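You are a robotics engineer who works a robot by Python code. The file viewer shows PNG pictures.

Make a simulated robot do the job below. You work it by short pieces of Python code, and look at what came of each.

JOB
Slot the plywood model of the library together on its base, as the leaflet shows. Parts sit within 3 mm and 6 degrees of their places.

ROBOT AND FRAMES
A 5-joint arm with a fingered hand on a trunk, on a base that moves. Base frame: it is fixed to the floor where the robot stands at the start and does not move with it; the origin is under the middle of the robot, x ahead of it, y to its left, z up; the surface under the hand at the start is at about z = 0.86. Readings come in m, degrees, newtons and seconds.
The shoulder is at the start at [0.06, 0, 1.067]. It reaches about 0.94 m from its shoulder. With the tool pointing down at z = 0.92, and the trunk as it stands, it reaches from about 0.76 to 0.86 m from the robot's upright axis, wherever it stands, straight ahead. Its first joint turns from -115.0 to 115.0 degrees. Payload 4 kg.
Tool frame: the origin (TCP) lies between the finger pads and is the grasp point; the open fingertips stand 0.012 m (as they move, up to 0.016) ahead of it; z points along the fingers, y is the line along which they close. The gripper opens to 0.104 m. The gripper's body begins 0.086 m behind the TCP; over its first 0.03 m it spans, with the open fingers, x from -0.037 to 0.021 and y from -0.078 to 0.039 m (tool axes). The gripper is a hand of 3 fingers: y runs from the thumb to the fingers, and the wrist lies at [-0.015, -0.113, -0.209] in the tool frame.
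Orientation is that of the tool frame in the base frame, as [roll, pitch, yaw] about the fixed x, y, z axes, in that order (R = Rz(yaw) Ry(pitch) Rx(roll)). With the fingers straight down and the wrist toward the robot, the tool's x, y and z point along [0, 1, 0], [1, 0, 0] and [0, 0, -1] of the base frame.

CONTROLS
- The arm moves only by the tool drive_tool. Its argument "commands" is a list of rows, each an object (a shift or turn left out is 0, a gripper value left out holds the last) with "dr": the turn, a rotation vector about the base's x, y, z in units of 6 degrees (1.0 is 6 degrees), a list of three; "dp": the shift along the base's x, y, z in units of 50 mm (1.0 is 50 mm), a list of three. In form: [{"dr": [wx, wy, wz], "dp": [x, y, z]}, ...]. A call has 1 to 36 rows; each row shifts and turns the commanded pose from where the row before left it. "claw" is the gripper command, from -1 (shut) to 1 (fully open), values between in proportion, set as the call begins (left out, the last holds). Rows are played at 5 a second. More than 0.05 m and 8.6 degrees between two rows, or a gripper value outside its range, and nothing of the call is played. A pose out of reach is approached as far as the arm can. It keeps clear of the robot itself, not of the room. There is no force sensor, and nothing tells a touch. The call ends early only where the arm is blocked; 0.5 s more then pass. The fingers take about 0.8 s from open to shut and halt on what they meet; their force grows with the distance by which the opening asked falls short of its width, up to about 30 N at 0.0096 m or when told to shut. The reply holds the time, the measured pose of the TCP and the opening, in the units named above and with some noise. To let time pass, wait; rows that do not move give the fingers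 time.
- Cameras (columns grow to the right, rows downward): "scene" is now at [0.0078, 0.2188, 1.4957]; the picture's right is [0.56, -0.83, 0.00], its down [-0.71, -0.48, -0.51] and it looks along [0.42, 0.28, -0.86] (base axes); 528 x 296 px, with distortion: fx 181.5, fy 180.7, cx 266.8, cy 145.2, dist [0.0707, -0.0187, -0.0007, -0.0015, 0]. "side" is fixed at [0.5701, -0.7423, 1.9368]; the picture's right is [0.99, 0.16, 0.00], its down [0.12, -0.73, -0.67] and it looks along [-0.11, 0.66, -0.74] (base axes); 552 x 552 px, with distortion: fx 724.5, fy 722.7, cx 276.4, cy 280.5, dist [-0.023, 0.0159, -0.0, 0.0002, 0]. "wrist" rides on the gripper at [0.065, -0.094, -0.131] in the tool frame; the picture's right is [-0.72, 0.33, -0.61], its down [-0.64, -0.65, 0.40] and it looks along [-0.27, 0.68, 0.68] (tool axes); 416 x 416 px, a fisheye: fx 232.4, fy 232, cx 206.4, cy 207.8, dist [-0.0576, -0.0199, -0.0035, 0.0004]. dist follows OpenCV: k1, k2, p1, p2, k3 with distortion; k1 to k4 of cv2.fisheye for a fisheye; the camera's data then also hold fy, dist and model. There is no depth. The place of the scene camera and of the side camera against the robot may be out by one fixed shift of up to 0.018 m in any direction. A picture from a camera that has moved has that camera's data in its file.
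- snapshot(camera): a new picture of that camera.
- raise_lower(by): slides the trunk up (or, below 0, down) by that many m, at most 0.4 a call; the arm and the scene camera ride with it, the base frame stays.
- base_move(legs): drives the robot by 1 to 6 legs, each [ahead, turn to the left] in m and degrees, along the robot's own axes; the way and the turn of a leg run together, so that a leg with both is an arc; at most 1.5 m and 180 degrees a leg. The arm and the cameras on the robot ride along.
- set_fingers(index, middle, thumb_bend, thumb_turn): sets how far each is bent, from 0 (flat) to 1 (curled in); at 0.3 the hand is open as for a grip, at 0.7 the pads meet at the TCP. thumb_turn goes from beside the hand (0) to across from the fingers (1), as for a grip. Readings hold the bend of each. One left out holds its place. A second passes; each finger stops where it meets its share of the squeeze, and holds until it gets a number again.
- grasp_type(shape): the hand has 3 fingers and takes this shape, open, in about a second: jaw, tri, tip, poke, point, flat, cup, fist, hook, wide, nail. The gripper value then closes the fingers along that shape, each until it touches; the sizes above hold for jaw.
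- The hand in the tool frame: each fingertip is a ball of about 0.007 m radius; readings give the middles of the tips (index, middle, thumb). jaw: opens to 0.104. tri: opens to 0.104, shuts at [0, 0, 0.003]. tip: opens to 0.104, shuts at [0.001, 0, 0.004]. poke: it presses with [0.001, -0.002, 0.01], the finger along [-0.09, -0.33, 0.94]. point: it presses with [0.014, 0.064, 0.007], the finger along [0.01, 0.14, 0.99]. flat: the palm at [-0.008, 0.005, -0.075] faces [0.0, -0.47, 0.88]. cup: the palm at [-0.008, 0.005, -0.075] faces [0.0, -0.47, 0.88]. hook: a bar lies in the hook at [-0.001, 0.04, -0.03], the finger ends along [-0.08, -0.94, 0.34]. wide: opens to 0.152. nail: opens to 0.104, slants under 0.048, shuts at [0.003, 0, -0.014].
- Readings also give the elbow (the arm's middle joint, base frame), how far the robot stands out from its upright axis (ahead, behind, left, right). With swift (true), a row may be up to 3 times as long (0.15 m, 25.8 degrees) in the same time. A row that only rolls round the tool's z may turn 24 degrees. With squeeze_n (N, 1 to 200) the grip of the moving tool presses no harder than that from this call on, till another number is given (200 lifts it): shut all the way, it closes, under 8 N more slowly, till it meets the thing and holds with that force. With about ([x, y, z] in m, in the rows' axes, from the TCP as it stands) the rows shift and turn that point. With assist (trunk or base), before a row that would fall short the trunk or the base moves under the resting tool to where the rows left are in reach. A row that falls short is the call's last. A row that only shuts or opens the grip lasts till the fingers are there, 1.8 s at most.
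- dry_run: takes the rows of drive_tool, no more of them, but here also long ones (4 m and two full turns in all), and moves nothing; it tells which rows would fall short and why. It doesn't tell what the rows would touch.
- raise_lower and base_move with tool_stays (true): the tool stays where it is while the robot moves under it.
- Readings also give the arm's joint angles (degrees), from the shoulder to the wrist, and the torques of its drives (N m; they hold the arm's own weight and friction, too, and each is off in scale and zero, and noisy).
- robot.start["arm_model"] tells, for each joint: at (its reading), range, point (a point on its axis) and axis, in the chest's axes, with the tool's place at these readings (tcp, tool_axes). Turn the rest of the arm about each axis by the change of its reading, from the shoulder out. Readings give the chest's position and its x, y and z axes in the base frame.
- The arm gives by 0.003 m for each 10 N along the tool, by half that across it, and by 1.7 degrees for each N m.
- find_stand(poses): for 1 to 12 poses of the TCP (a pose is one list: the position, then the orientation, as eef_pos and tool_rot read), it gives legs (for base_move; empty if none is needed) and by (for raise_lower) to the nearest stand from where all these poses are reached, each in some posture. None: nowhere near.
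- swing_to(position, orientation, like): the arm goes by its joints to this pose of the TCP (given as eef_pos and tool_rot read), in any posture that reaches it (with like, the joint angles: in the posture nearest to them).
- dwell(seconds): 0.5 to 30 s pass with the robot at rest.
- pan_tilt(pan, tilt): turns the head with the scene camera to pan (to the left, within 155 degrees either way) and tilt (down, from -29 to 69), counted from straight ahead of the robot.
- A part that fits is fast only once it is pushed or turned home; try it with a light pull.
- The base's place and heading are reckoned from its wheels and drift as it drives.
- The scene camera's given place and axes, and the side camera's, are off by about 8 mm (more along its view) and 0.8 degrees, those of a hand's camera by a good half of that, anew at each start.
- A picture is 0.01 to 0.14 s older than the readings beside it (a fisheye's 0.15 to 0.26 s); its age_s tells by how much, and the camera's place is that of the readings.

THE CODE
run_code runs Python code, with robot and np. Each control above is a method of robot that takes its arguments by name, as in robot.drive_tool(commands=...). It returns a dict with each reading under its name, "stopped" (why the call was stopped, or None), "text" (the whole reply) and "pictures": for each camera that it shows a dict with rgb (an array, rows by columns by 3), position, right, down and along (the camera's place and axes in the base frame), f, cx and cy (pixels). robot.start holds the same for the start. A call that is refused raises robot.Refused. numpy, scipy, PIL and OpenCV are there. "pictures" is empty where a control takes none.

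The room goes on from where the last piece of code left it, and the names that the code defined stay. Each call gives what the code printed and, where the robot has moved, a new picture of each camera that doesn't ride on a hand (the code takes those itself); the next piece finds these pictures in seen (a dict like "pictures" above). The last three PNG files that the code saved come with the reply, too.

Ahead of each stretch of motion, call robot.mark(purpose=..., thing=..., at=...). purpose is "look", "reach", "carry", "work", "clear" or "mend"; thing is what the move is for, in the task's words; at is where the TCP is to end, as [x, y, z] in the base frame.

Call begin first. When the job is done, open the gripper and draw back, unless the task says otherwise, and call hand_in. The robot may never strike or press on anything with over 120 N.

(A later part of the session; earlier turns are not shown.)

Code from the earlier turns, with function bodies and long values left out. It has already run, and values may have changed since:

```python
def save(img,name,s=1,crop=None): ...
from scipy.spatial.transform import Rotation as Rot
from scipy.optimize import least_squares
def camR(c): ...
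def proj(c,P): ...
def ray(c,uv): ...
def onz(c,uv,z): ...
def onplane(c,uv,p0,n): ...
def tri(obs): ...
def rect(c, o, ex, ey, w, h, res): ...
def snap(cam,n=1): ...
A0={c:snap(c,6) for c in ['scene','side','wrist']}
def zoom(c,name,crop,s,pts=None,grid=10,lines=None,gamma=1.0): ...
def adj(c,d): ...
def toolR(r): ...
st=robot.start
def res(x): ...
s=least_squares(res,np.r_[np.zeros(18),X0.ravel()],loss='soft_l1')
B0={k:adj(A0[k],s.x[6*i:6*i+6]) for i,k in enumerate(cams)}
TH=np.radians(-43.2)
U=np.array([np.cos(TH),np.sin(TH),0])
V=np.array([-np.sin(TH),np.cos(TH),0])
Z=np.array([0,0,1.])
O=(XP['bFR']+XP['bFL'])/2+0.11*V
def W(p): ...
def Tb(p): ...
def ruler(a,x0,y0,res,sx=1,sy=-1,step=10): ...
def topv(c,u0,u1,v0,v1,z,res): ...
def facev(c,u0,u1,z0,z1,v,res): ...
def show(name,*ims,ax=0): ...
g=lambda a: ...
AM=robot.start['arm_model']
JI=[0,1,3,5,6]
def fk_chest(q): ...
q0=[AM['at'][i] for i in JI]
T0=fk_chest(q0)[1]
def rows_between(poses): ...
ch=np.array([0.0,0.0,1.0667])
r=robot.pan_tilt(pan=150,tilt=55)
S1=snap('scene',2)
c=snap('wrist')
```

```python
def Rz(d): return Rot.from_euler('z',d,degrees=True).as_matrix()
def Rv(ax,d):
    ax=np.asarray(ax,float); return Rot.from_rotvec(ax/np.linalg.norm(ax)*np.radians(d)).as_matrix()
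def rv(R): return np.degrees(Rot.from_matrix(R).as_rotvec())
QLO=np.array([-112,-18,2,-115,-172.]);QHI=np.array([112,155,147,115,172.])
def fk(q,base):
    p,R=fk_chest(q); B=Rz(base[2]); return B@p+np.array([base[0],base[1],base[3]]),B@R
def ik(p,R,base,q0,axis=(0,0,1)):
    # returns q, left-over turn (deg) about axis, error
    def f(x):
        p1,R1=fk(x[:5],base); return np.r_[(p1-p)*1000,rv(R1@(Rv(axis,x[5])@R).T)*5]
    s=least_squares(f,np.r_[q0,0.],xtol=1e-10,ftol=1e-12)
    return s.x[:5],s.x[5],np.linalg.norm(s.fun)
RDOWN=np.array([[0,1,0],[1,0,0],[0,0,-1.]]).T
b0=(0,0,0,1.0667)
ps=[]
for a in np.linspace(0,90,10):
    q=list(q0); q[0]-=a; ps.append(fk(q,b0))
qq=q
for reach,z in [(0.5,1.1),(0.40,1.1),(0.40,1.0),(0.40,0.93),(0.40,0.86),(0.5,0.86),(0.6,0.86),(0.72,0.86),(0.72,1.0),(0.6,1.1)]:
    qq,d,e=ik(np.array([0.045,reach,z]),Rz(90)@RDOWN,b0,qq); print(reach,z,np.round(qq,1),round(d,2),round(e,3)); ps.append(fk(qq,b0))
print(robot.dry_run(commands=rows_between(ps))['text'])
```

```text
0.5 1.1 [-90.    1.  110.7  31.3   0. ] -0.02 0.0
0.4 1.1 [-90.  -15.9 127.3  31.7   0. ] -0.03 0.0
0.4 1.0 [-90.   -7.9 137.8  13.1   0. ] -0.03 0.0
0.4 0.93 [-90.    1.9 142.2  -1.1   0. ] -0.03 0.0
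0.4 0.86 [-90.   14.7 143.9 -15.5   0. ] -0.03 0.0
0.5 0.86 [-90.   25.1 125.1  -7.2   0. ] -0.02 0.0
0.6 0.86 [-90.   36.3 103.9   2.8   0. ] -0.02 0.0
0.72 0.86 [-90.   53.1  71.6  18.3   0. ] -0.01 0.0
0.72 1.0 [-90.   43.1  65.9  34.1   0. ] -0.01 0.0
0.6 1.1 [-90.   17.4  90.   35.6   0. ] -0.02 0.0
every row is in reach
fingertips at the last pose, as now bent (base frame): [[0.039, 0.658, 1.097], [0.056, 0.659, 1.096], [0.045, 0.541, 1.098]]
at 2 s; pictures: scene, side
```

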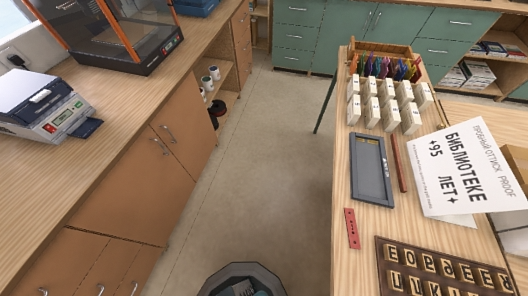

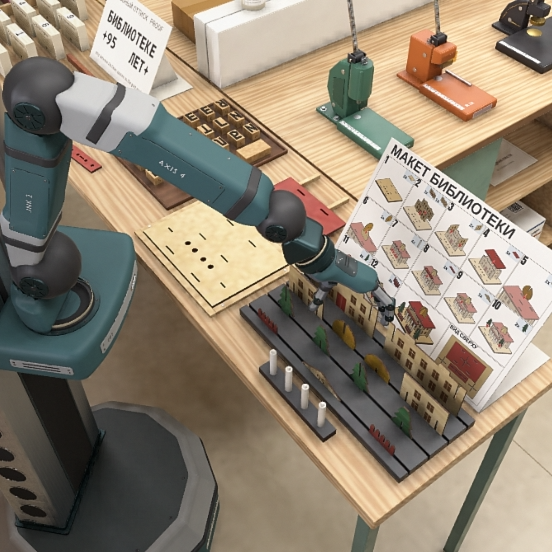

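```python
LOG=[]; SH=[]
def log(r):
    global LAST
    d={k:v for k,v in r.items() if k not in('pictures',)}
    LOG.append(d); LAST=d
    if r.get('stopped'): print('STOPPED',r['stopped'])
    return r
def brief(r=None):
    r=r or LAST
    print('t',r['time'],'eef',np.round(Tb(r['eef_pos'])*1000,1),r['tool_rot'],'open',r['opening'],'q',[r['joint angles'][i] for i in JI],'tq',[r['joint torques'][i] for i in JI],'base',r['robot x, y, heading'],'chestz',r['chest position'][2])
def shot(cam='wrist',n=3,tag=''):
    c=snap(cam,n); c.pop('replies'); c['r']=LAST; c['tag']=tag; c['cam']=cam; c['i']=len(SH); SH.append(c); return c
LAST={k:v for k,v in st.items() if k!='pictures'}
for k in ['wrist','side','scene']:
    c=dict(A0[k]); c.pop('replies'); c.update(r=LAST,tag='start',cam=k,i=len(SH)); SH.append(c)
robot.mark(purpose='reach',thing='back wall',at=[float(x) for x in W([0.492,0.082,0.075])])
log(robot.pan_tilt(pan=60,tilt=58))
r=log(robot.base_move(legs=[[-0.174,0],[0,-43.2]])); brief(); print(list(r['pictures']))
c=shot('wrist',1,'turned'); print(c['position'],c['right'],c['along'])
c=shot('scene',1,'turned'); print(c['position'],c['right'],c['along'])
print(r['text'])
```

```text
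t 7.9 eef [ 421.4 -499.5  150. ] [180.0, -0.3, 46.9] open 0.1034 q [-0.6, 6.8, 117.8, 18.4, 0.5] tq [0.18, -13.35, -8.52, -0.57, -0.04] base [-0.1758, 0.0013, -43.1] chestz 1.0677
[]
[ 0.2261 -0.2594  1.1489] [-0.2559 -0.7503  0.6096] [ 0.3189 -0.6608 -0.6794]
[-0.0187  0.1918  1.4977] [ 2.859e-01 -9.582e-01  1.000e-04] [ 0.5073  0.1513 -0.8484]
time: 7.9
eef_pos: [0.2511, -0.3711, 1.0195]
tool_rot: [180.0, -0.3, 46.9]
opening: 0.1034
shape: jaw
bend: [0.3, 0.3, 0.3, 0.97]
fingertips: [[0.0062, 0.058, 0.0018], [-0.0118, 0.0587, 0.0039], [0.0001, -0.0586, 0.0023]]
joint angles: [-0.6, 6.8, 0.0, 117.8, 0.0, 18.4, 0.5]
joint torques: [0.18, -13.35, -0.26, -8.52, -0.11, -0.57, -0.04]
elbow: [-0.0733, -0.0953, 1.3982]
trunk travel left (down, up): [-0.58, 0.41]
robot x, y, heading: [-0.1758, 0.0013, -43.1]
stands out: [0.64, 0.286, 0.326, 0.326]
chest position: [-0.1738, 0.0018, 1.0677]
chest axes: [[0.7273, -0.6863, 0.0], [0.6863, 0.7273, -0.0002], [0.0001, 0.0002, 1.0]]
head pan, tilt: [60.0, 58.0]
at 8 s; pictures: scene, side
```

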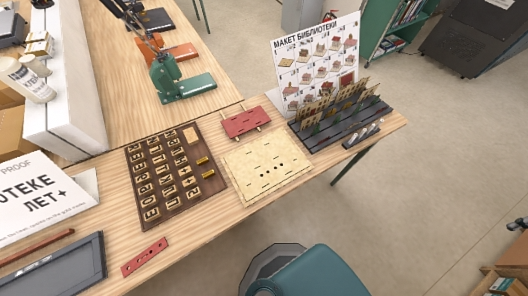

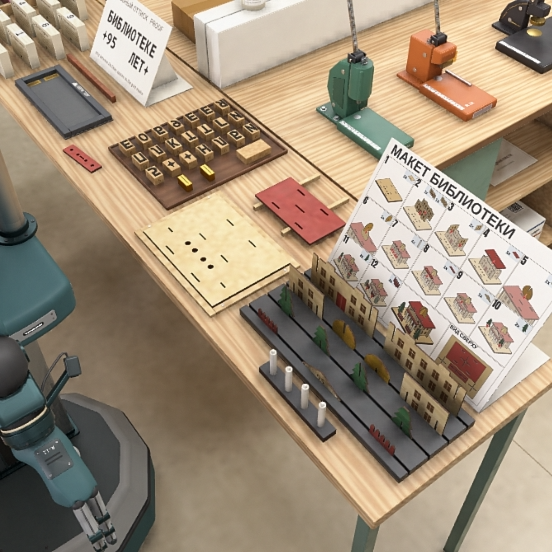

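```python
REF=shot('side',16,'ref')
dside=s.x[0:6].copy(); dscene=s.x[6:12].copy()
REFb=adj(REF,dside)
zoom(REF,'a.png',(0,330,150,552),5)
show('b.png',g(facev(REFb,170,610,-5,105,80,0.3)),g(facev(REFb,170,610,-5,85,35,0.3)))
show('c.png',topv(REFb,-160,160,100,320,8.4,0.3),topv(REFb,-540,-340,-160,-50,-11,0.25))
```

```text
at 8 s; pictures: a.png, b.png, c.png
```

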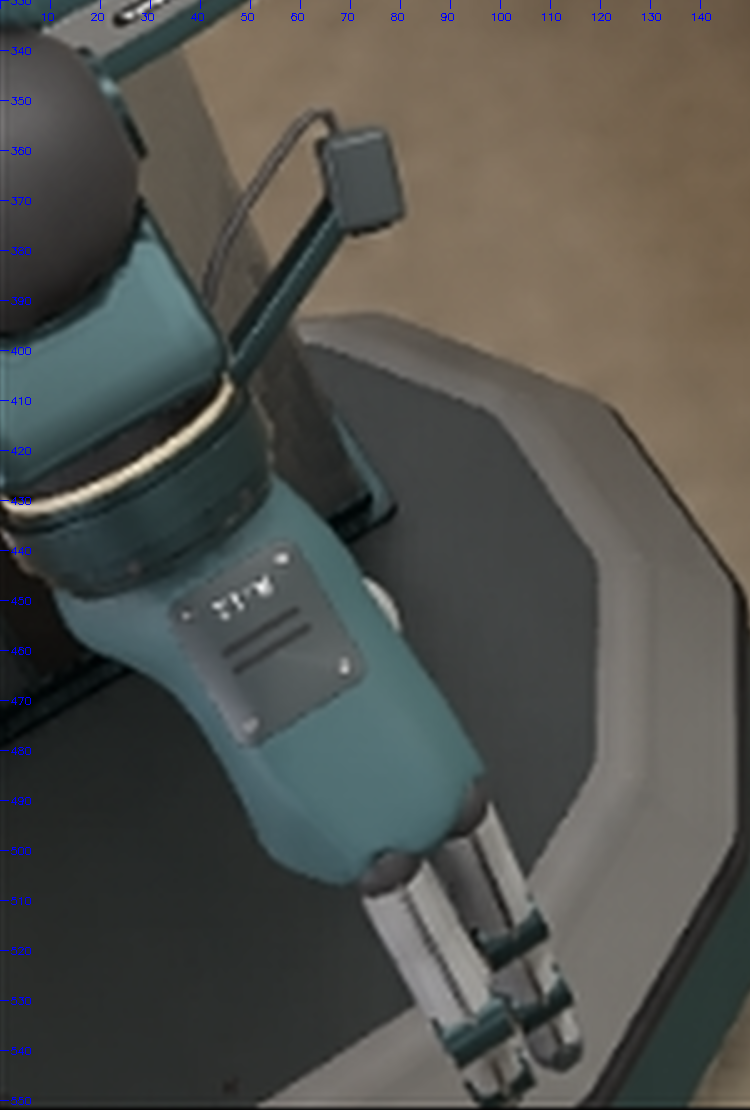

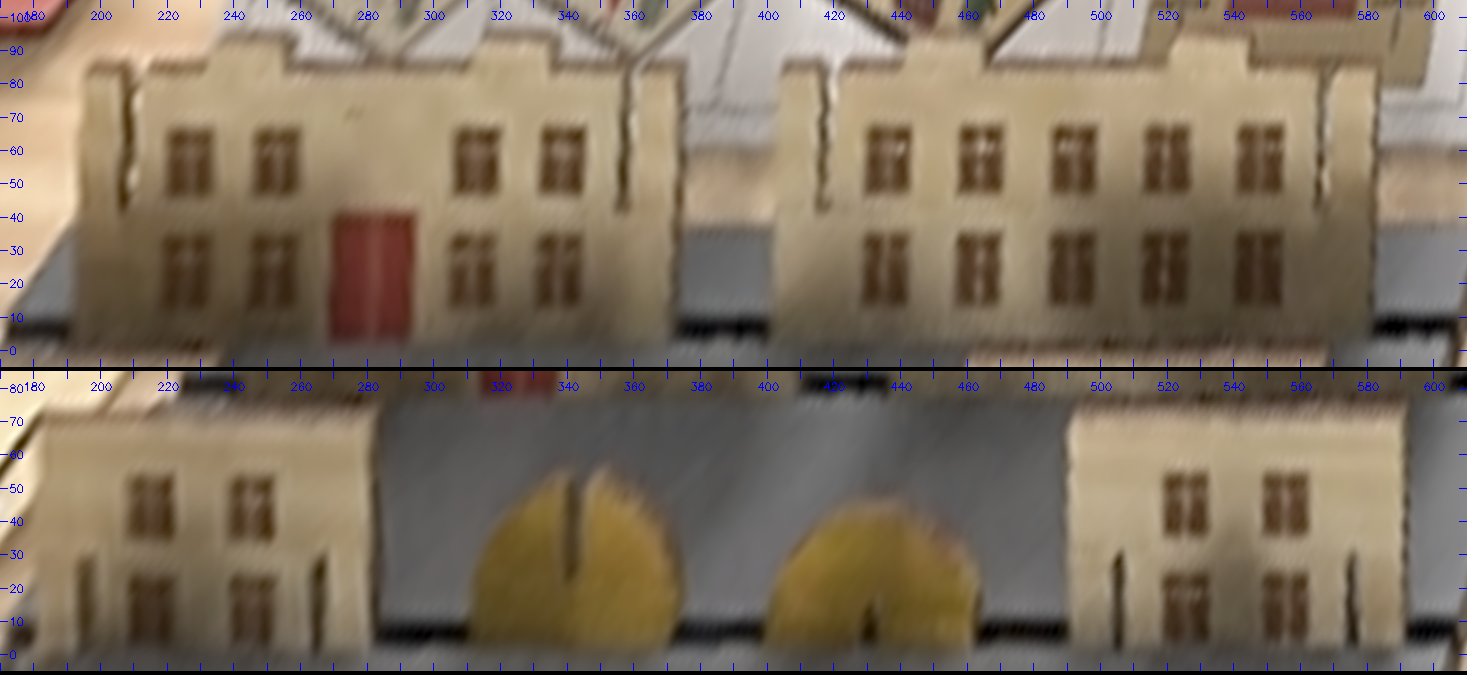

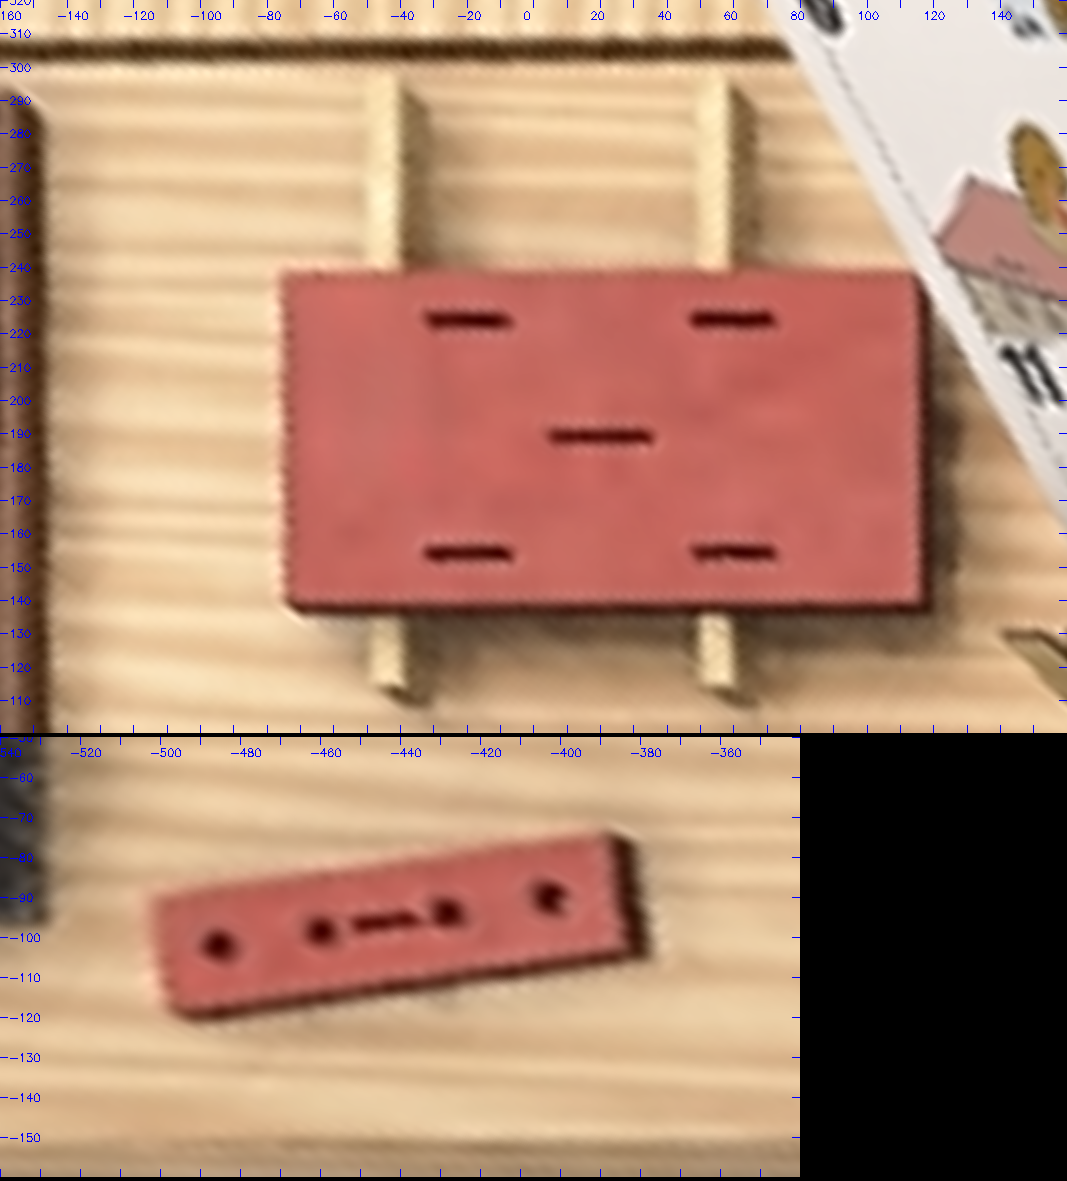

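```python
def qnow(r=None):
    r=r or LAST; return np.array([r['joint angles'][i] for i in JI])
def basenow(r=None):
    r=r or LAST; ax=np.array(r['chest axes']); h=np.degrees(np.arctan2(ax[0][1],ax[0][0]))
    h2=r['robot x, y, heading'][2]
    if abs((h-h2+180)%360-180)>2: h=np.degrees(np.arctan2(ax[1][0],ax[0][0]))
    cp=r['chest position']; return (cp[0],cp[1],h,cp[2])
print(basenow(), fk(qnow(),basenow())[0], LAST['eef_pos'])
def RT(): return np.array([U,V,Z]).T
def Rtool(az=90,tilt=0,pitch=0):
    # tool y at azimuth az (table frame, from +u), tilted about y so that the fingers point to the tool's -x side
    R=RT()@Rz(az)@RDOWN
    return R@Rv([0,1,0],-tilt)@Rv([1,0,0],pitch)
def smooth(n): 
    t=np.arange(1,n+1)/n; return t*t*(3-2*t)
def qrows(qs,base,vmax=0.04,wmax=7.0,nmin=2):
    # smooth pass through joint-space waypoints
    from scipy.interpolate import PchipInterpolator
    qs=np.array(qs); d=[0]
    for a,b in zip(qs[:-1],qs[1:]):
        ps=[fk(a+(b-a)*t,base) for t in np.linspace(0,1,9)]
        d.append(d[-1]+max(1e-6,sum(max(np.linalg.norm(p1[0]-p0[0])/vmax,np.linalg.norm(rv(p1[1]@p0[1].T))/wmax) for p0,p1 in zip(ps[:-1],ps[1:]))))
    f=PchipInterpolator(d,qs); n=max(nmin,int(np.ceil(d[-1]*1.3)))
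    while True:
        t=np.arange(1,n+1)/n; sm=0.4*t+0.6*t*t*(3-2*t)
        ps=[fk(qs[0],base)]+[fk(f(x*d[-1]),base) for x in sm]
        rows=rows_between(ps)
        if max(np.linalg.norm(r['dp']) for r in rows)<0.97 and max(np.linalg.norm(r['dr']) for r in rows)<1.38: return rows
        n+=1
def drive(rows,**k):
    r=log(robot.drive_tool(commands=rows,**k)); return r
def claw_for(w): return float(np.clip(2*w/0.104-1,-1,1))
b=basenow(); q1=qnow()
qt,d,e=ik(W([-0.09,0.03,0.15]),Rtool(),b,[-90,10,110,20,0]); print(qt,d,e)
qt[0]=-90.; 
rows=qrows([q1,qt],b); print(len(rows))
print(robot.dry_run(commands=rows)['text'])
r=drive(rows,claw=claw_for(0.03)); brief(); print(r['text']); print(list(r['pictures']))
c=shot('wrist',6,'overbase'); zoom(c,'a.png',(0,0,416,416),2.8,grid=20)
c=shot('side',4,'overbase'); zoom(c,'b.png',(100,40,330,300),4.5,grid=20)
```

```text
(-0.1738, 0.0018, np.float64(-43.3386611673773), 1.0677) [ 0.2504153  -0.37017018  1.02054845] [0.2511, -0.3711, 1.0195]
[-8.92256002e+01  1.36562027e+01  1.09013786e+02  2.03415062e+01
  4.24399751e-03] -0.9188358967827448 6.536271785431858e-10
27
every row is in reach
fingertips at the last pose, as now bent (base frame): [[0.27, 0.415, 1.015], [0.283, 0.404, 1.014], [0.194, 0.326, 1.016]]
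t 13.8 eef [-95.6  28.  147.9] [-179.9, 0.1, 136.8] open 0.0303 q [-89.8, 13.6, 109.1, 20.3, -0.3] tq [-1.02, -17.39, -8.34, -0.65, 0.15] base [-0.1758, 0.0013, -43.1] chestz 1.0677
time: 13.8
eef_pos: [0.2353, 0.3673, 1.0174]
tool_rot: [-179.9, 0.1, 136.8]
opening: 0.0303
shape: jaw
bend: [0.59, 0.59, 0.58, 1.0]
fingertips: [[0.0059, 0.0209, 0.0035], [-0.0111, 0.0217, 0.0036], [-0.0001, -0.0226, 0.0033]]
joint angles: [-89.8, 13.6, 0.0, 109.1, 0.0, 20.3, -0.3]
joint torques: [-1.02, -17.39, -0.22, -8.34, -0.11, -0.65, 0.15]
elbow: [-0.0501, 0.0439, 1.3879]
joints allow a turn about the tool's z of: [0.0, 0.0]
trunk travel left (down, up): [-0.58, 0.41]
robot x, y, heading: [-0.1758, 0.0013, -43.1]
stands out: [0.286, 0.286, 0.608, 0.326]
chest position: [-0.1737, 0.0017, 1.0677]
chest axes: [[0.7281, -0.6855, -0.0001], [0.6855, 0.7281, -0.0002], [0.0002, 0.0001, 1.0]]
head pan, tilt: [60.0, 58.0]
[]
at 14 s; pictures: scene, side, a.png, b.png
```

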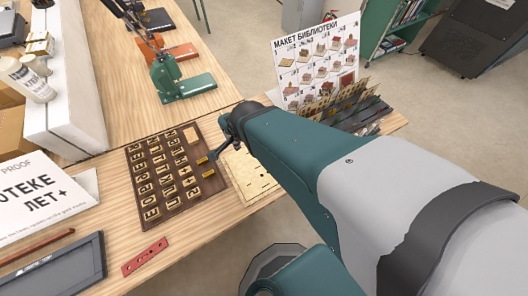

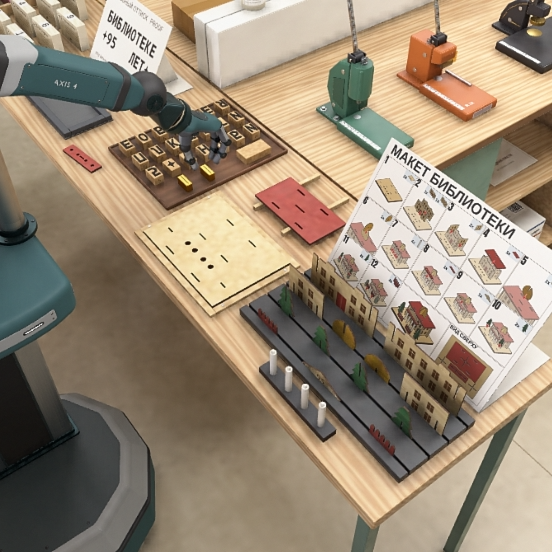

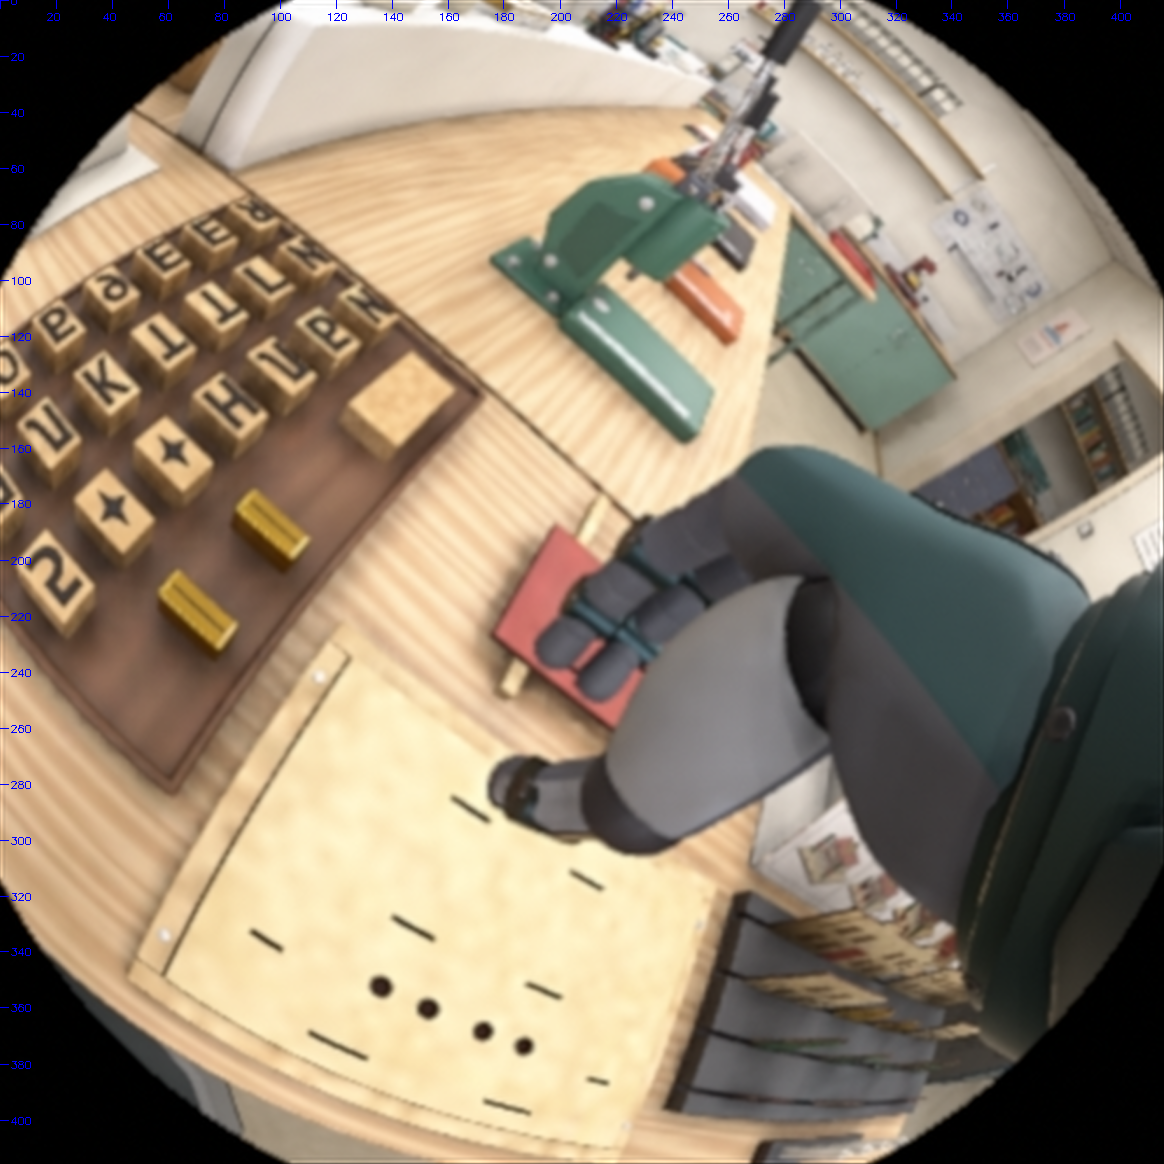

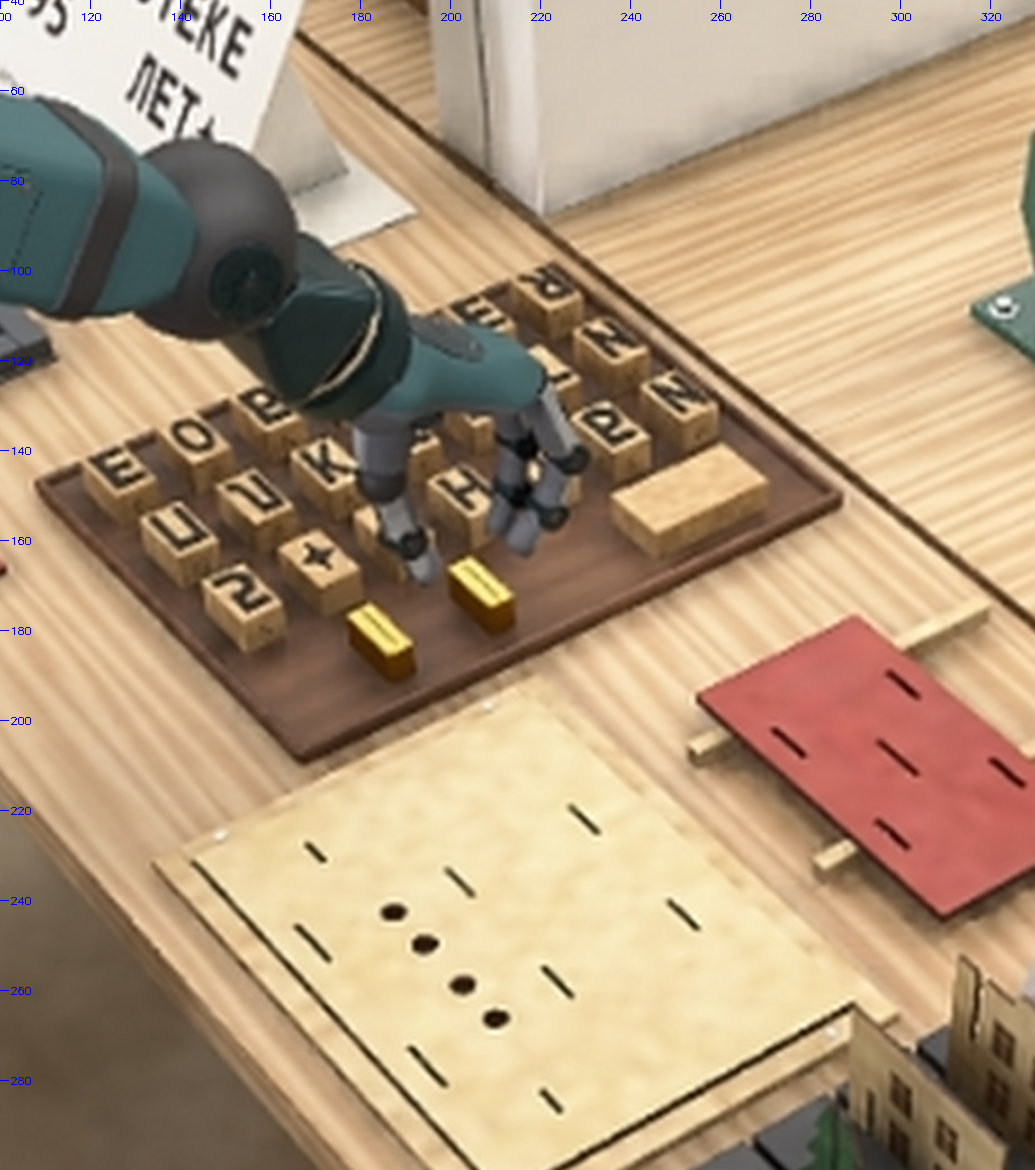

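```python
from scipy.special import ndtr
# from here on: table frame, millimetres. A camera 'in T' has position in mm and axes in the table frame.
def camT(c,O_=None,TH_=None):
    O_=O if O_ is None else O_; TH_=TH if TH_ is None else TH_
    R=Rz(np.degrees(TH_)); d=dict(c); d['position']=R.T@(np.asarray(c['position'])-O_)*1000
    for k,a in zip(['right','down','along'],camR(c)): d[k]=R.T@a
    return d
def gray(c):
    if '_g' not in c: c['_g']=c['rgb'].astype(float)@np.array([0.3,0.5,0.2])
    return c['_g']
EX,EY,EZ=np.eye(3)
def fit_blob(c,P,ex,ey,kind,size,margin=3.2,sig=None,freesize=False,img=None,maxshift=None,pol=-1):
    # dark mark at P on the plane (ex,ey); kind 'rect' (length,width) or 'disc' (diameter)
    P=np.asarray(P,float); n=np.cross(ex,ey); G=gray(c) if img is None else img
    if sig is None: sig=1.0 if c['model']=='fisheye' else 0.6
    hx,hy=size[0]/2,size[-1]/2
    cs=proj(c,[P+a*hx*ex+b*hy*ey for a in(-1,1) for b in(-1,1)])
    if cs.min()<margin or cs[:,0].max()>G.shape[1]-margin-1 or cs[:,1].max()>G.shape[0]-margin-1: return None
    if c['model']=='fisheye' and np.hypot(*(cs-[c['cx'],c['cy']]).T).max()>226: return None
    x0,y0=np.floor(cs.min(0)-margin-2).astype(int); x1,y1=np.ceil(cs.max(0)+margin+2).astype(int)
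    x0=max(x0,0);y0=max(y0,0);x1=min(x1,G.shape[1]-1);y1=min(y1,G.shape[0]-1)
    X,Y=np.meshgrid(np.arange(x0,x1+1),np.arange(y0,y1+1))
    Q=onplane(c,np.c_[X.ravel(),Y.ravel()],P,n)-P
    a=(Q@ex).reshape(X.shape); b=(Q@ey).reshape(X.shape)
    ga=np.array(np.gradient(a)); gb=np.array(np.gradient(b)); na=np.hypot(*ga); nb=np.hypot(*gb)
    I=G[y0:y1+1,x0:x1+1]
    def dist(da,db,hx,hy):
        if kind=='rect': return np.maximum((abs(a-da)-hx)/na,(abs(b-db)-hy)/nb)
        r=np.hypot(a-da,b-db)+1e-6; return (r-hx)/np.hypot(*(ga*(a-da)/r+gb*(b-db)/r)+1e-9)
    def cover(da,db,hx,hy,s):
        if kind=='rect':
            return (ndtr((a-da+hx)/na/s)-ndtr((a-da-hx)/na/s))*(ndtr((b-db+hy)/nb/s)-ndtr((b-db-hy)/nb/s))
        return ndtr(-dist(da,db,hx,hy)/s)
    x=np.array([0,0,sig]+([hx,hy] if freesize else []),float)
    for it in range(3):
        m=dist(x[0],x[1],hx,hy)<margin
        if m.sum()<12: return None
        def f(x,full=False):
            C=cover(x[0],x[1],*(x[3:5] if freesize else (hx,hy)),abs(x[2]))[m]
            A=np.c_[np.ones(m.sum()),X[m]-X.mean(),Y[m]-Y.mean(),C]
            k=np.linalg.lstsq(A,I[m],rcond=None)[0]; r=A@k-I[m]
            return (k,r) if full else np.r_[r,(x[2]-sig)*8]
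        x=least_squares(f,x,diff_step=None,x_scale=1.0,max_nfev=30).x
        if np.hypot(x[0],x[1])>(maxshift or 12): return None
    k,r=f(x,True)
    P1=P+x[0]*ex+x[1]*ey
    if k[3]*pol<8: return None
    return dict(uv=proj(c,P1),P=P1,d=x[:2],sig=abs(x[2]),size=2*x[3:5] if freesize else None,bg=k[0],con=k[3],rms=r.std(),q=r.std()/abs(k[3]))
FB={}
for sx in(-1,1):
    t='L' if sx<0 else 'R'
    FB['back'+t]=((40*sx,50),'rect',(25,3.6)); FB['front'+t]=((40*sx,-20),'rect',(25,3.6))
    FB['hi'+t]=((16*sx,-55),'disc',(12,)); FB['ho'+t]=((42*sx,-55),'disc',(12,))
    FB['tree'+t]=((98*sx,-63),'rect',(17,3.6)); FB['fence'+t]=((48*sx,-95),'rect',(31,3.6))
cs_=camT(REFb); cw=camT(adj(SH[-2],np.zeros(6)))
def pnp(c,Ps,uvs,w=None,prior=None):
    Ps=np.array(Ps,float); uvs=np.array(uvs,float); w=np.ones(len(Ps)) if w is None else np.asarray(w)
    def f(x):
        r=((proj(adj(c,x*[1,1,1,.001,.001,.001]),Ps)-uvs)*w[:,None]).ravel()
        return r if prior is None else np.r_[r,x/prior]
    s_=least_squares(f,np.zeros(6),loss='soft_l1',f_scale=0.5); d=s_.x*[1,1,1,.001,.001,.001]
    c2=adj(c,d); return c2,d,proj(c2,Ps)-uvs
cw,d,e=pnp(cw,[(-42,-55,0),(42,-55,0),(-40,50,0),(40,50,0),(-98,-63,0),(98,-63,0),(-48,-95,0),(48,-95,0)],[(136,352.3),(187.2,373.3),(168.2,289),(209.6,314),(95.4,335.8),(213.6,386),(121,373.3),(181,395)])
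print(d,np.round(e,1).tolist())
for nm,c in(('side',cs_),('wrist',cw)):
    for k,(p,kind,sz) in FB.items():
        o=fit_blob(c,[p[0],p[1],0],EX,EY,kind,sz,freesize=True)
        if o: print(nm,k,np.round(o['P'][:2],2),np.round(o['size'],2),'sig %.2f bg %.0f con %.0f rms %.1f'%(o['sig'],o['bg'],o['con'],o['rms']))
```

```text
[ 4.09563306  2.49436785  5.34484441 -0.00566624  0.00556813 -0.01454666] [[0.2, -0.2], [-0.0, 0.0], [-0.0, 0.0], [0.1, 0.3], [-0.2, -0.0], [-0.1, -0.3], [-0.1, 0.1], [0.2, -0.0]]
side frontL [-41.38 -20.3 ] [22.93  3.24] sig 0.31 bg 224 con -160 rms 4.6
side hiL [-17.14 -55.19] [12.02 12.  ] sig 0.34 bg 222 con -191 rms 8.3
side hoL [-43.11 -55.36] [11.18 12.  ] sig 0.38 bg 223 con -198 rms 6.7
side treeL [-98.71 -63.24] [16.22  3.33] sig 0.35 bg 219 con -181 rms 4.3
side fenceL [-48.58 -95.24] [29.68  2.99] sig 0.39 bg 217 con -192 rms 6.0
side frontR [ 38.81 -20.19] [24.38  3.33] sig 0.29 bg 224 con -176 rms 6.1
side hiR [ 14.69 -55.38] [11.5 12. ] sig 0.45 bg 225 con -196 rms 5.8
side hoR [ 40.74 -55.02] [11.48 12.  ] sig 0.35 bg 225 con -196 rms 7.3
side treeR [ 96.11 -62.99] [16.16  3.18] sig 0.23 bg 222 con -177 rms 5.2
side fenceR [ 46.39 -95.07] [29.81  3.22] sig 0.30 bg 220 con -177 rms 7.0
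wrist backL [-40.16  49.89] [24.07  0.96] sig 0.95 bg 236 con -544 rms 4.8
wrist frontL [-40.2  -20.19] [23.85  0.24] sig 0.95 bg 234 con -2253 rms 3.5
wrist hiL [-16.16 -55.38] [11.05 12.  ] sig 0.85 bg 232 con -197 rms 3.6
wrist hoL [-42.12 -55.27] [10.95 12.  ] sig 0.86 bg 234 con -197 rms 3.9
wrist treeL [-98.14 -63.19] [16.15  2.1 ] sig 0.84 bg 229 con -255 rms 2.8
wrist fenceL [-48.28 -95.37] [30.57  2.31] sig 0.75 bg 228 con -209 rms 3.7
wrist backR [39.6  49.67] [24.49  0.59] sig 0.91 bg 236 con -846 rms 3.3
wrist frontR [ 39.95 -20.42] [23.88  1.6 ] sig 0.86 bg 233 con -325 rms 3.5
wrist hiR [ 16.01 -55.39] [10.81 12.  ] sig 0.85 bg 235 con -201 rms 3.7
wrist hoR [ 42.   -55.48] [10.64 12.  ] sig 0.92 bg 234 con -207 rms 3.2
wrist treeR [ 98.18 -63.57] [16.49  2.96] sig 0.66 bg 231 con -161 rms 3.3
at 14 s; pictures: none, as the robot has not moved
```

```python
def obs_base(c,keys=None,qmax=0.06,FBx=None):
    out={}
    for k,(p,kind,sz) in (FBx or FB).items():
        if keys and k not in keys: continue
        o=fit_blob(c,[p[0],p[1],p[2] if len(p)>2 else 0],EX,EY,kind,sz,sig=0.85 if c['model']=='fisheye' else 0.4,maxshift=5)
        if o and o['q']<qmax: out[k]=o
    return out
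for k in FB:
    p,kind,sz=FB[k]; FB[k]=(p,kind,(11.2,) if kind=='disc' else ({'b':24.3,'t':16.3}.get(k[0],24.3 if k[1]=='r' else 30.3),3.3))
cs_=adj(camT(REFb),[1.2,0.2,0,0,0,0])
os_=obs_base(cs_); ow=obs_base(cw); print(list(os_),list(ow))
G0=dict(back=(40,50),front=(40,-20),hi=(16,-55),ho=(42,-55),tree=(97.5,-63),fence=(47.5,-95))
def geo(x):
    G={k:np.array(v,float)+x[2*i:2*i+2] for i,(k,v) in enumerate(G0.items())}
    return {k+t:np.array([sx*v[0],v[1],0]) for k,v in G.items() for t,sx in(('L',-1),('R',1))}
S6=np.array([1,1,1,.001,.001,.001])
def f(x):
    G=geo(x[12:]); r=[]
    for c,o,d in((cs_,os_,x[:6]),(cw,ow,x[6:12])):
        c2=adj(c,d*S6); r+=list(((proj(c2,[G[k] for k in o])-[v['uv'] for v in o.values()])/0.1).ravel())
    r+=list(x[[12,13,14,15]]/0.02)+list(x[:6]/8)
    return np.array(r)
s2=least_squares(f,np.zeros(24),loss='soft_l1'); print(np.round(s2.x[:12],2),np.sqrt(np.mean(s2.fun**2)))
print({k:np.round(v[:2],2).tolist() for k,v in geo(s2.x[12:]).items() if k[-1]=='R'})
cs2=adj(cs_,s2.x[:6]*S6); cw2=adj(cw,s2.x[6:12]*S6)
print(cw2['position'],camT(SH[-2])['position'],rv(camR(cw2).T@camR(camT(SH[-2]))))
def toolpose(r): return np.array(r['eef_pos']),toolR(r)
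for c in SH:
    if c['cam']=='wrist':
        p,R=toolpose(c['r']); print(c['tag'],np.round(R.T@(c['position']-p)*1000,1),np.round(camR(c)@R,4).ravel())
c=SH[-2]; p,R=toolpose(c['r']); tp=p+np.array(c['r']['fingertips'])@R.T
zoom(c,'a.png',(160,195,250,315),9,pts=proj(c,tp))
c=adj(SH[-1],dside); zoom(c,'b.png',(170,110,240,180),12,pts=proj(c,tp))
```

```text
['backL', 'frontL', 'hiL', 'hoL', 'treeL', 'fenceL', 'backR', 'frontR', 'hiR', 'hoR', 'treeR', 'fenceR'] ['backL', 'frontL', 'hiL', 'hoL', 'treeL', 'fenceL', 'backR', 'frontR', 'hiR', 'hoR', 'treeR', 'fenceR']
[ 2.71  1.79  4.26 -4.05  0.74 -1.24  0.65 -2.07 -1.13  7.4  -0.07  2.25] 0.4599214881043529
{'backR': [40.0, 50.0], 'frontR': [40.0, -20.0], 'hiR': [16.01, -55.05], 'hoR': [41.95, -55.03], 'treeR': [97.73, -63.0], 'fenceR': [47.95, -94.99]}
[-155.74100378  -64.20591761  283.37655719] [-160.48234371  -64.62896479  279.16351348] [ 0.09916283  0.31747459 -0.70334736]
start [  63.8  -92.2 -129.1] [-0.7193  0.328  -0.6124 -0.6413 -0.6526  0.4036 -0.2673  0.683   0.6797]
turned [  65.2  -94.6 -129.1] [-0.7195  0.3258 -0.6134 -0.6407 -0.6523  0.405  -0.2682  0.6844  0.678 ]
overbase [  64.7  -92.8 -131.3] [-0.7184  0.3262 -0.6144 -0.6412 -0.653   0.403  -0.2697  0.6835  0.6783]
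at 14 s; pictures: a.png, b.png
```

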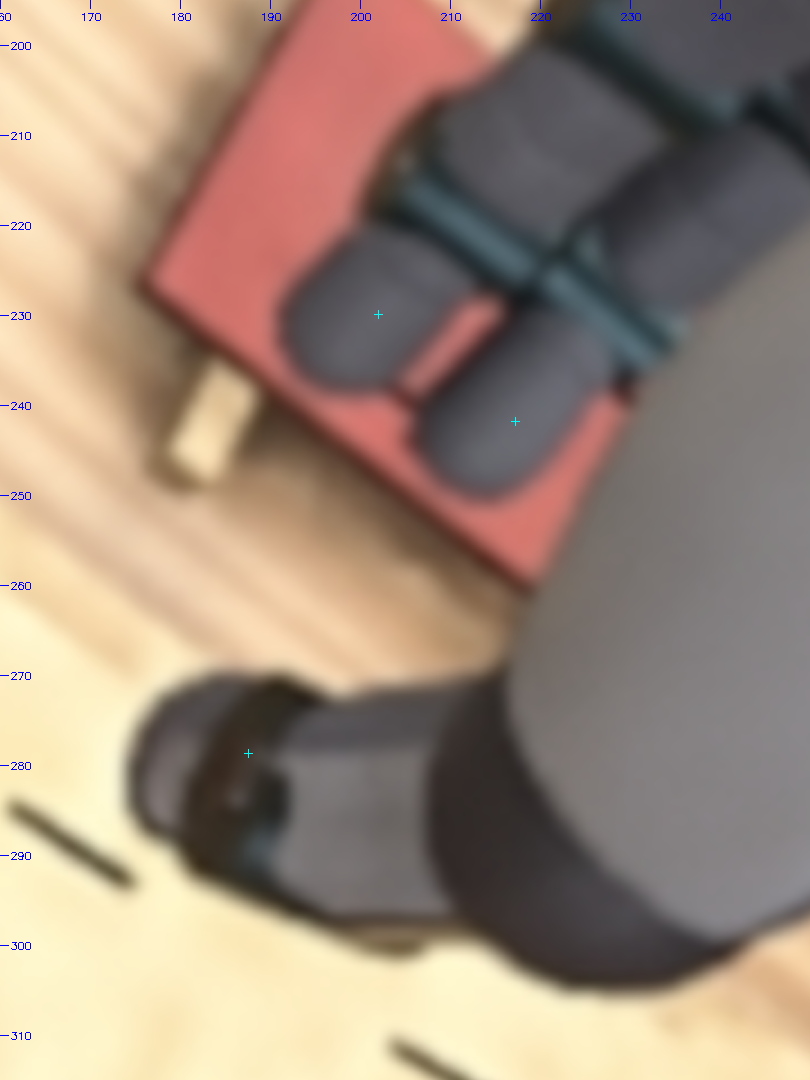

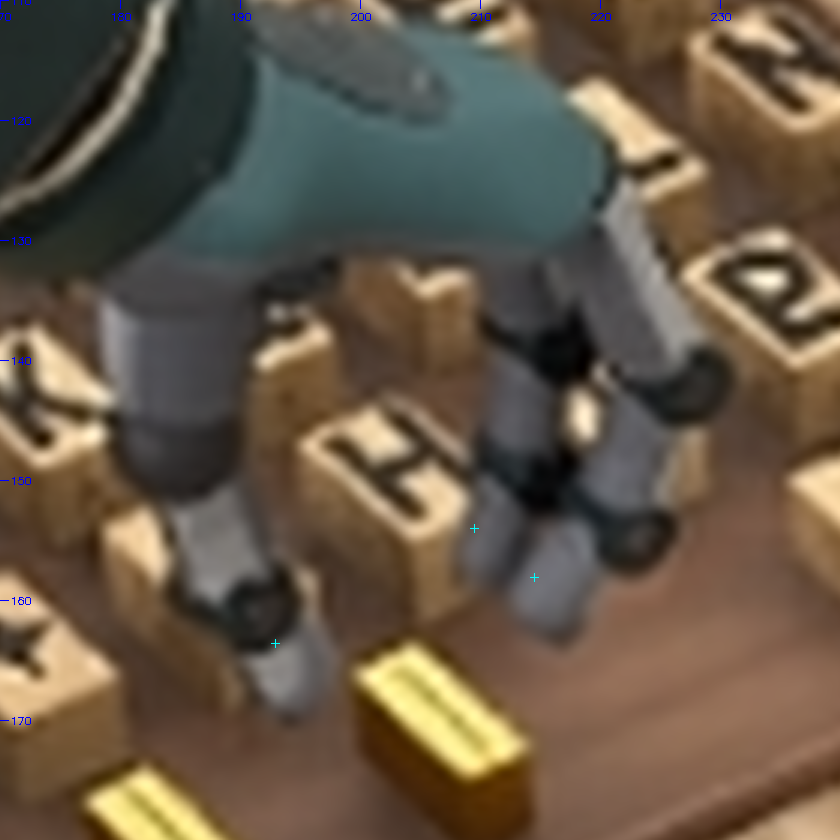

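```python
for k in FB:
    p,kind,sz=FB[k]
    if k.startswith('tree'): FB[k]=((np.sign(p[0])*97.8,-63),kind,sz)
MR=np.array([[-0.7191,0.3267,-0.6134],[-0.6411,-0.6526,0.4039],[-0.2684,0.6836,0.6787]]); u_,_,vt_=np.linalg.svd(MR); MR=u_@vt_   # camera axes (rows) in the tool frame, as given
MP=np.array([64.8,-93.6,-130.3])
def tool_odo(c):
    # tool pose (mm, odometry frame) as mean of the reading and of the camera's given place
    r=c['r']; R1=toolR(r); R2=camR(c).T@MR
    R=Rot.from_matrix([R1,R2]).mean().as_matrix()
    p=(np.array(r['eef_pos'])*1000+np.asarray(c['position'])*1000-R@MP)/2
    return p,R
HE=np.zeros(6)
def mount(he=None):
    he=HE if he is None else he
    return MP+he[:3], MR@Rot.from_rotvec(np.radians(he[3:])).as_matrix().T
def cam_at(c,p,R,he=None):
    mp,mr=mount(he); d=dict(c); d['position']=p+R@mp; d['right'],d['down'],d['along']=mr@R.T; return d
def tool_from_cam(c,he=None):
    mp,mr=mount(he); R=camR(c).T@mr; return np.asarray(c['position'])-R@mp,R
def odo2T(p,R,fr):
    B=Rz(fr[3]); return B.T@(p-fr[:3]),B.T@R
def pert(p,R,d): return p+d[:3],Rot.from_rotvec(np.radians(d[3:6])).as_matrix()@R
FR=np.r_[O*1000,np.degrees(TH)]
cw0=SH[-2]; os_=obs_base(cs2); ow=obs_base(cw2)
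P3=lambda k:np.r_[FB[k][0],0.][:3]
tipw=np.array([(199.8,230),(213.7,242.5),(183.9,279.4)]); tips_=np.array([(211.5,156),(216,160.2),(194.1,166.3)])
ft=np.array([[6,21.6,3.6],[-11,21.6,3.8],[0,-22.6,3.2]])
def f(x):
    he=x[:6]; fr=FR+x[6:10]; cS=adj(cs2,x[10:16]*S6)
    p,R=pert(*odo2T(*tool_odo(cw0),fr),x[16:22]); cW=cam_at(cw0,p,R,he)
    r=[((proj(cW,[P3(k) for k in ow])-[v['uv'] for v in ow.values()])/0.1).ravel(),((proj(cS,[P3(k) for k in os_])-[v['uv'] for v in os_.values()])/0.1).ravel()]
    r+=[((proj(cW,p+ft@R.T)-tipw)/0.8).ravel(),((proj(cS,p+ft@R.T)-tips_)/0.5).ravel()]
    r+=[he[:3]/3,he[3:]/0.3,x[16:19]/0.5,x[19:22]/0.07,x[6:10]/[10,10,3,1],x[10:13]/8]
    return np.concatenate(r)
s3=least_squares(f,np.zeros(22),loss='soft_l1'); x=s3.x
sd=np.sqrt(np.diag(np.linalg.inv(s3.jac.T@s3.jac)))
print('he',np.round(x[:6],2),np.round(sd[:6],2)); print('fr',np.round(x[6:10],2),np.round(sd[6:10],2)); print(np.round(x[10:],2),np.sqrt(np.mean(s3.fun**2)))
HE=x[:6].copy(); FR=FR+x[6:10]; SIDE=adj(cs2,x[10:16]*S6)
def setframe(fr):
    global FR,O,TH,U,V
    FR=np.array(fr,float); O=FR[:3]/1000; TH=np.radians(FR[3]); U=np.array([np.cos(TH),np.sin(TH),0]); V=np.array([-np.sin(TH),np.cos(TH),0])
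setframe(FR)
def baseT(r=None):
    b=basenow(r); p=Tb([b[0],b[1],b[3]])*1000; return np.array([p[0],p[1],b[2]-FR[3],p[2]])
print('base in T',baseT(),'tool',odo2T(*tool_odo(cw0),FR))
def sidecam(c):
    d=dict(SIDE); d['rgb']=c['rgb']; d.pop('_g',None); return d
def topT(c,u0,u1,v0,v1,z,res): return ruler(rect(c,[u0,v1,z],EX,-EY,u1-u0,v1-v0,res),u0,v1,res)
def faceT(c,u0,u1,z0,z1,v,res): return ruler(rect(c,[u0,v,z1],EX,-EZ,u1-u0,z1-z0,res),u0,z1,res)
def endT(c,v0,v1,z0,z1,u,res): return ruler(rect(c,[u,v0,z1],EY,-EZ,v1-v0,z1-z0,res),v0,z1,res)
show('a.png',g(topT(sidecam(REF),150,680,-140,120,4,0.4)))
```

```text
he [ 0.06 -1.06 -7.06 -0.06  0.16  0.06] [0.8  0.87 0.79 0.14 0.15 0.29]
fr [-3.91  3.39  2.65  0.67] [0.89 0.8  0.92 0.3 ]
[ 0.96  1.05  1.18 -1.02  0.12  0.35  0.01  0.   -0.06  0.01  0.01 -0.  ] 0.5919241288882792
base in T [-144.40435772 -516.6278363    -0.74877082  195.51029599] tool (array([-89.95728587,  29.62816998, 145.70908944]), array([[-0.99992394,  0.01209548,  0.0024104 ],
       [ 0.01209129,  0.99992538, -0.00174444],
       [-0.00243132, -0.00171517, -0.99999557]]))
at 14 s; pictures: a.png
```

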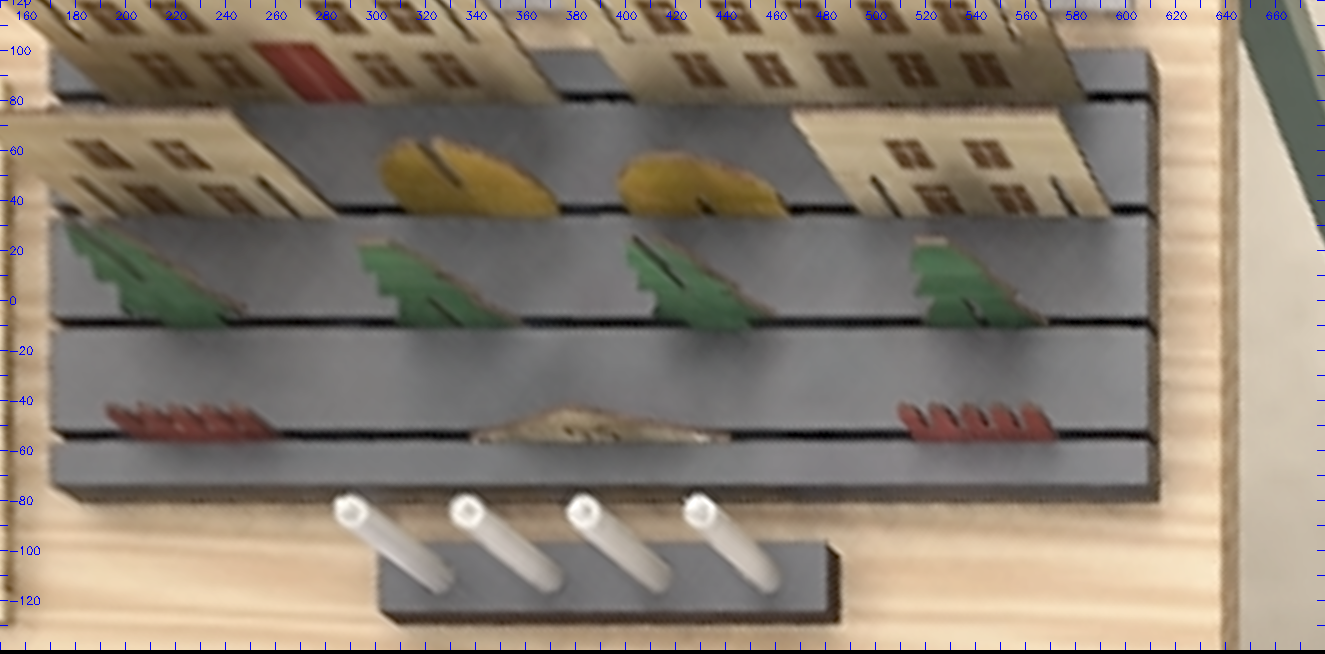

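```python
robot.mark(purpose='reach',thing='back wall',at=[float(x) for x in W([0.495,0.082,0.075])])
r=log(robot.base_move(legs=[[0.594,0]])); brief(); print(baseT())
c=shot('wrist',6,'overback'); cs=shot('side',4,'overback')
p,R=odo2T(*tool_odo(c),FR); print(p); cW=cam_at(c,p,R)
L=[proj(cW,np.linspace([171,v,4],[609,v,4],30)) for v in(-74,-54,-9,36,81,100)]
zoom(c,'a.png',(0,100,330,416),3.6,grid=20,lines=L,gamma=0.8)
```

```text
t 17.2 eef [505.8  26.9 144.8] [180.0, 0.1, 136.9] open 0.0303 q [-90.0, 13.7, 109.0, 20.3, -0.1] tq [0.4, -16.76, -8.39, -0.51, 0.02] base [0.2667, -0.4089, -43.2] chestz 1.0668
[ 455.28411151 -521.59773325   -0.6351315   194.61029599]
[506.41527686  26.6644257  145.24121895]
at 17 s; pictures: scene, side, a.png
```

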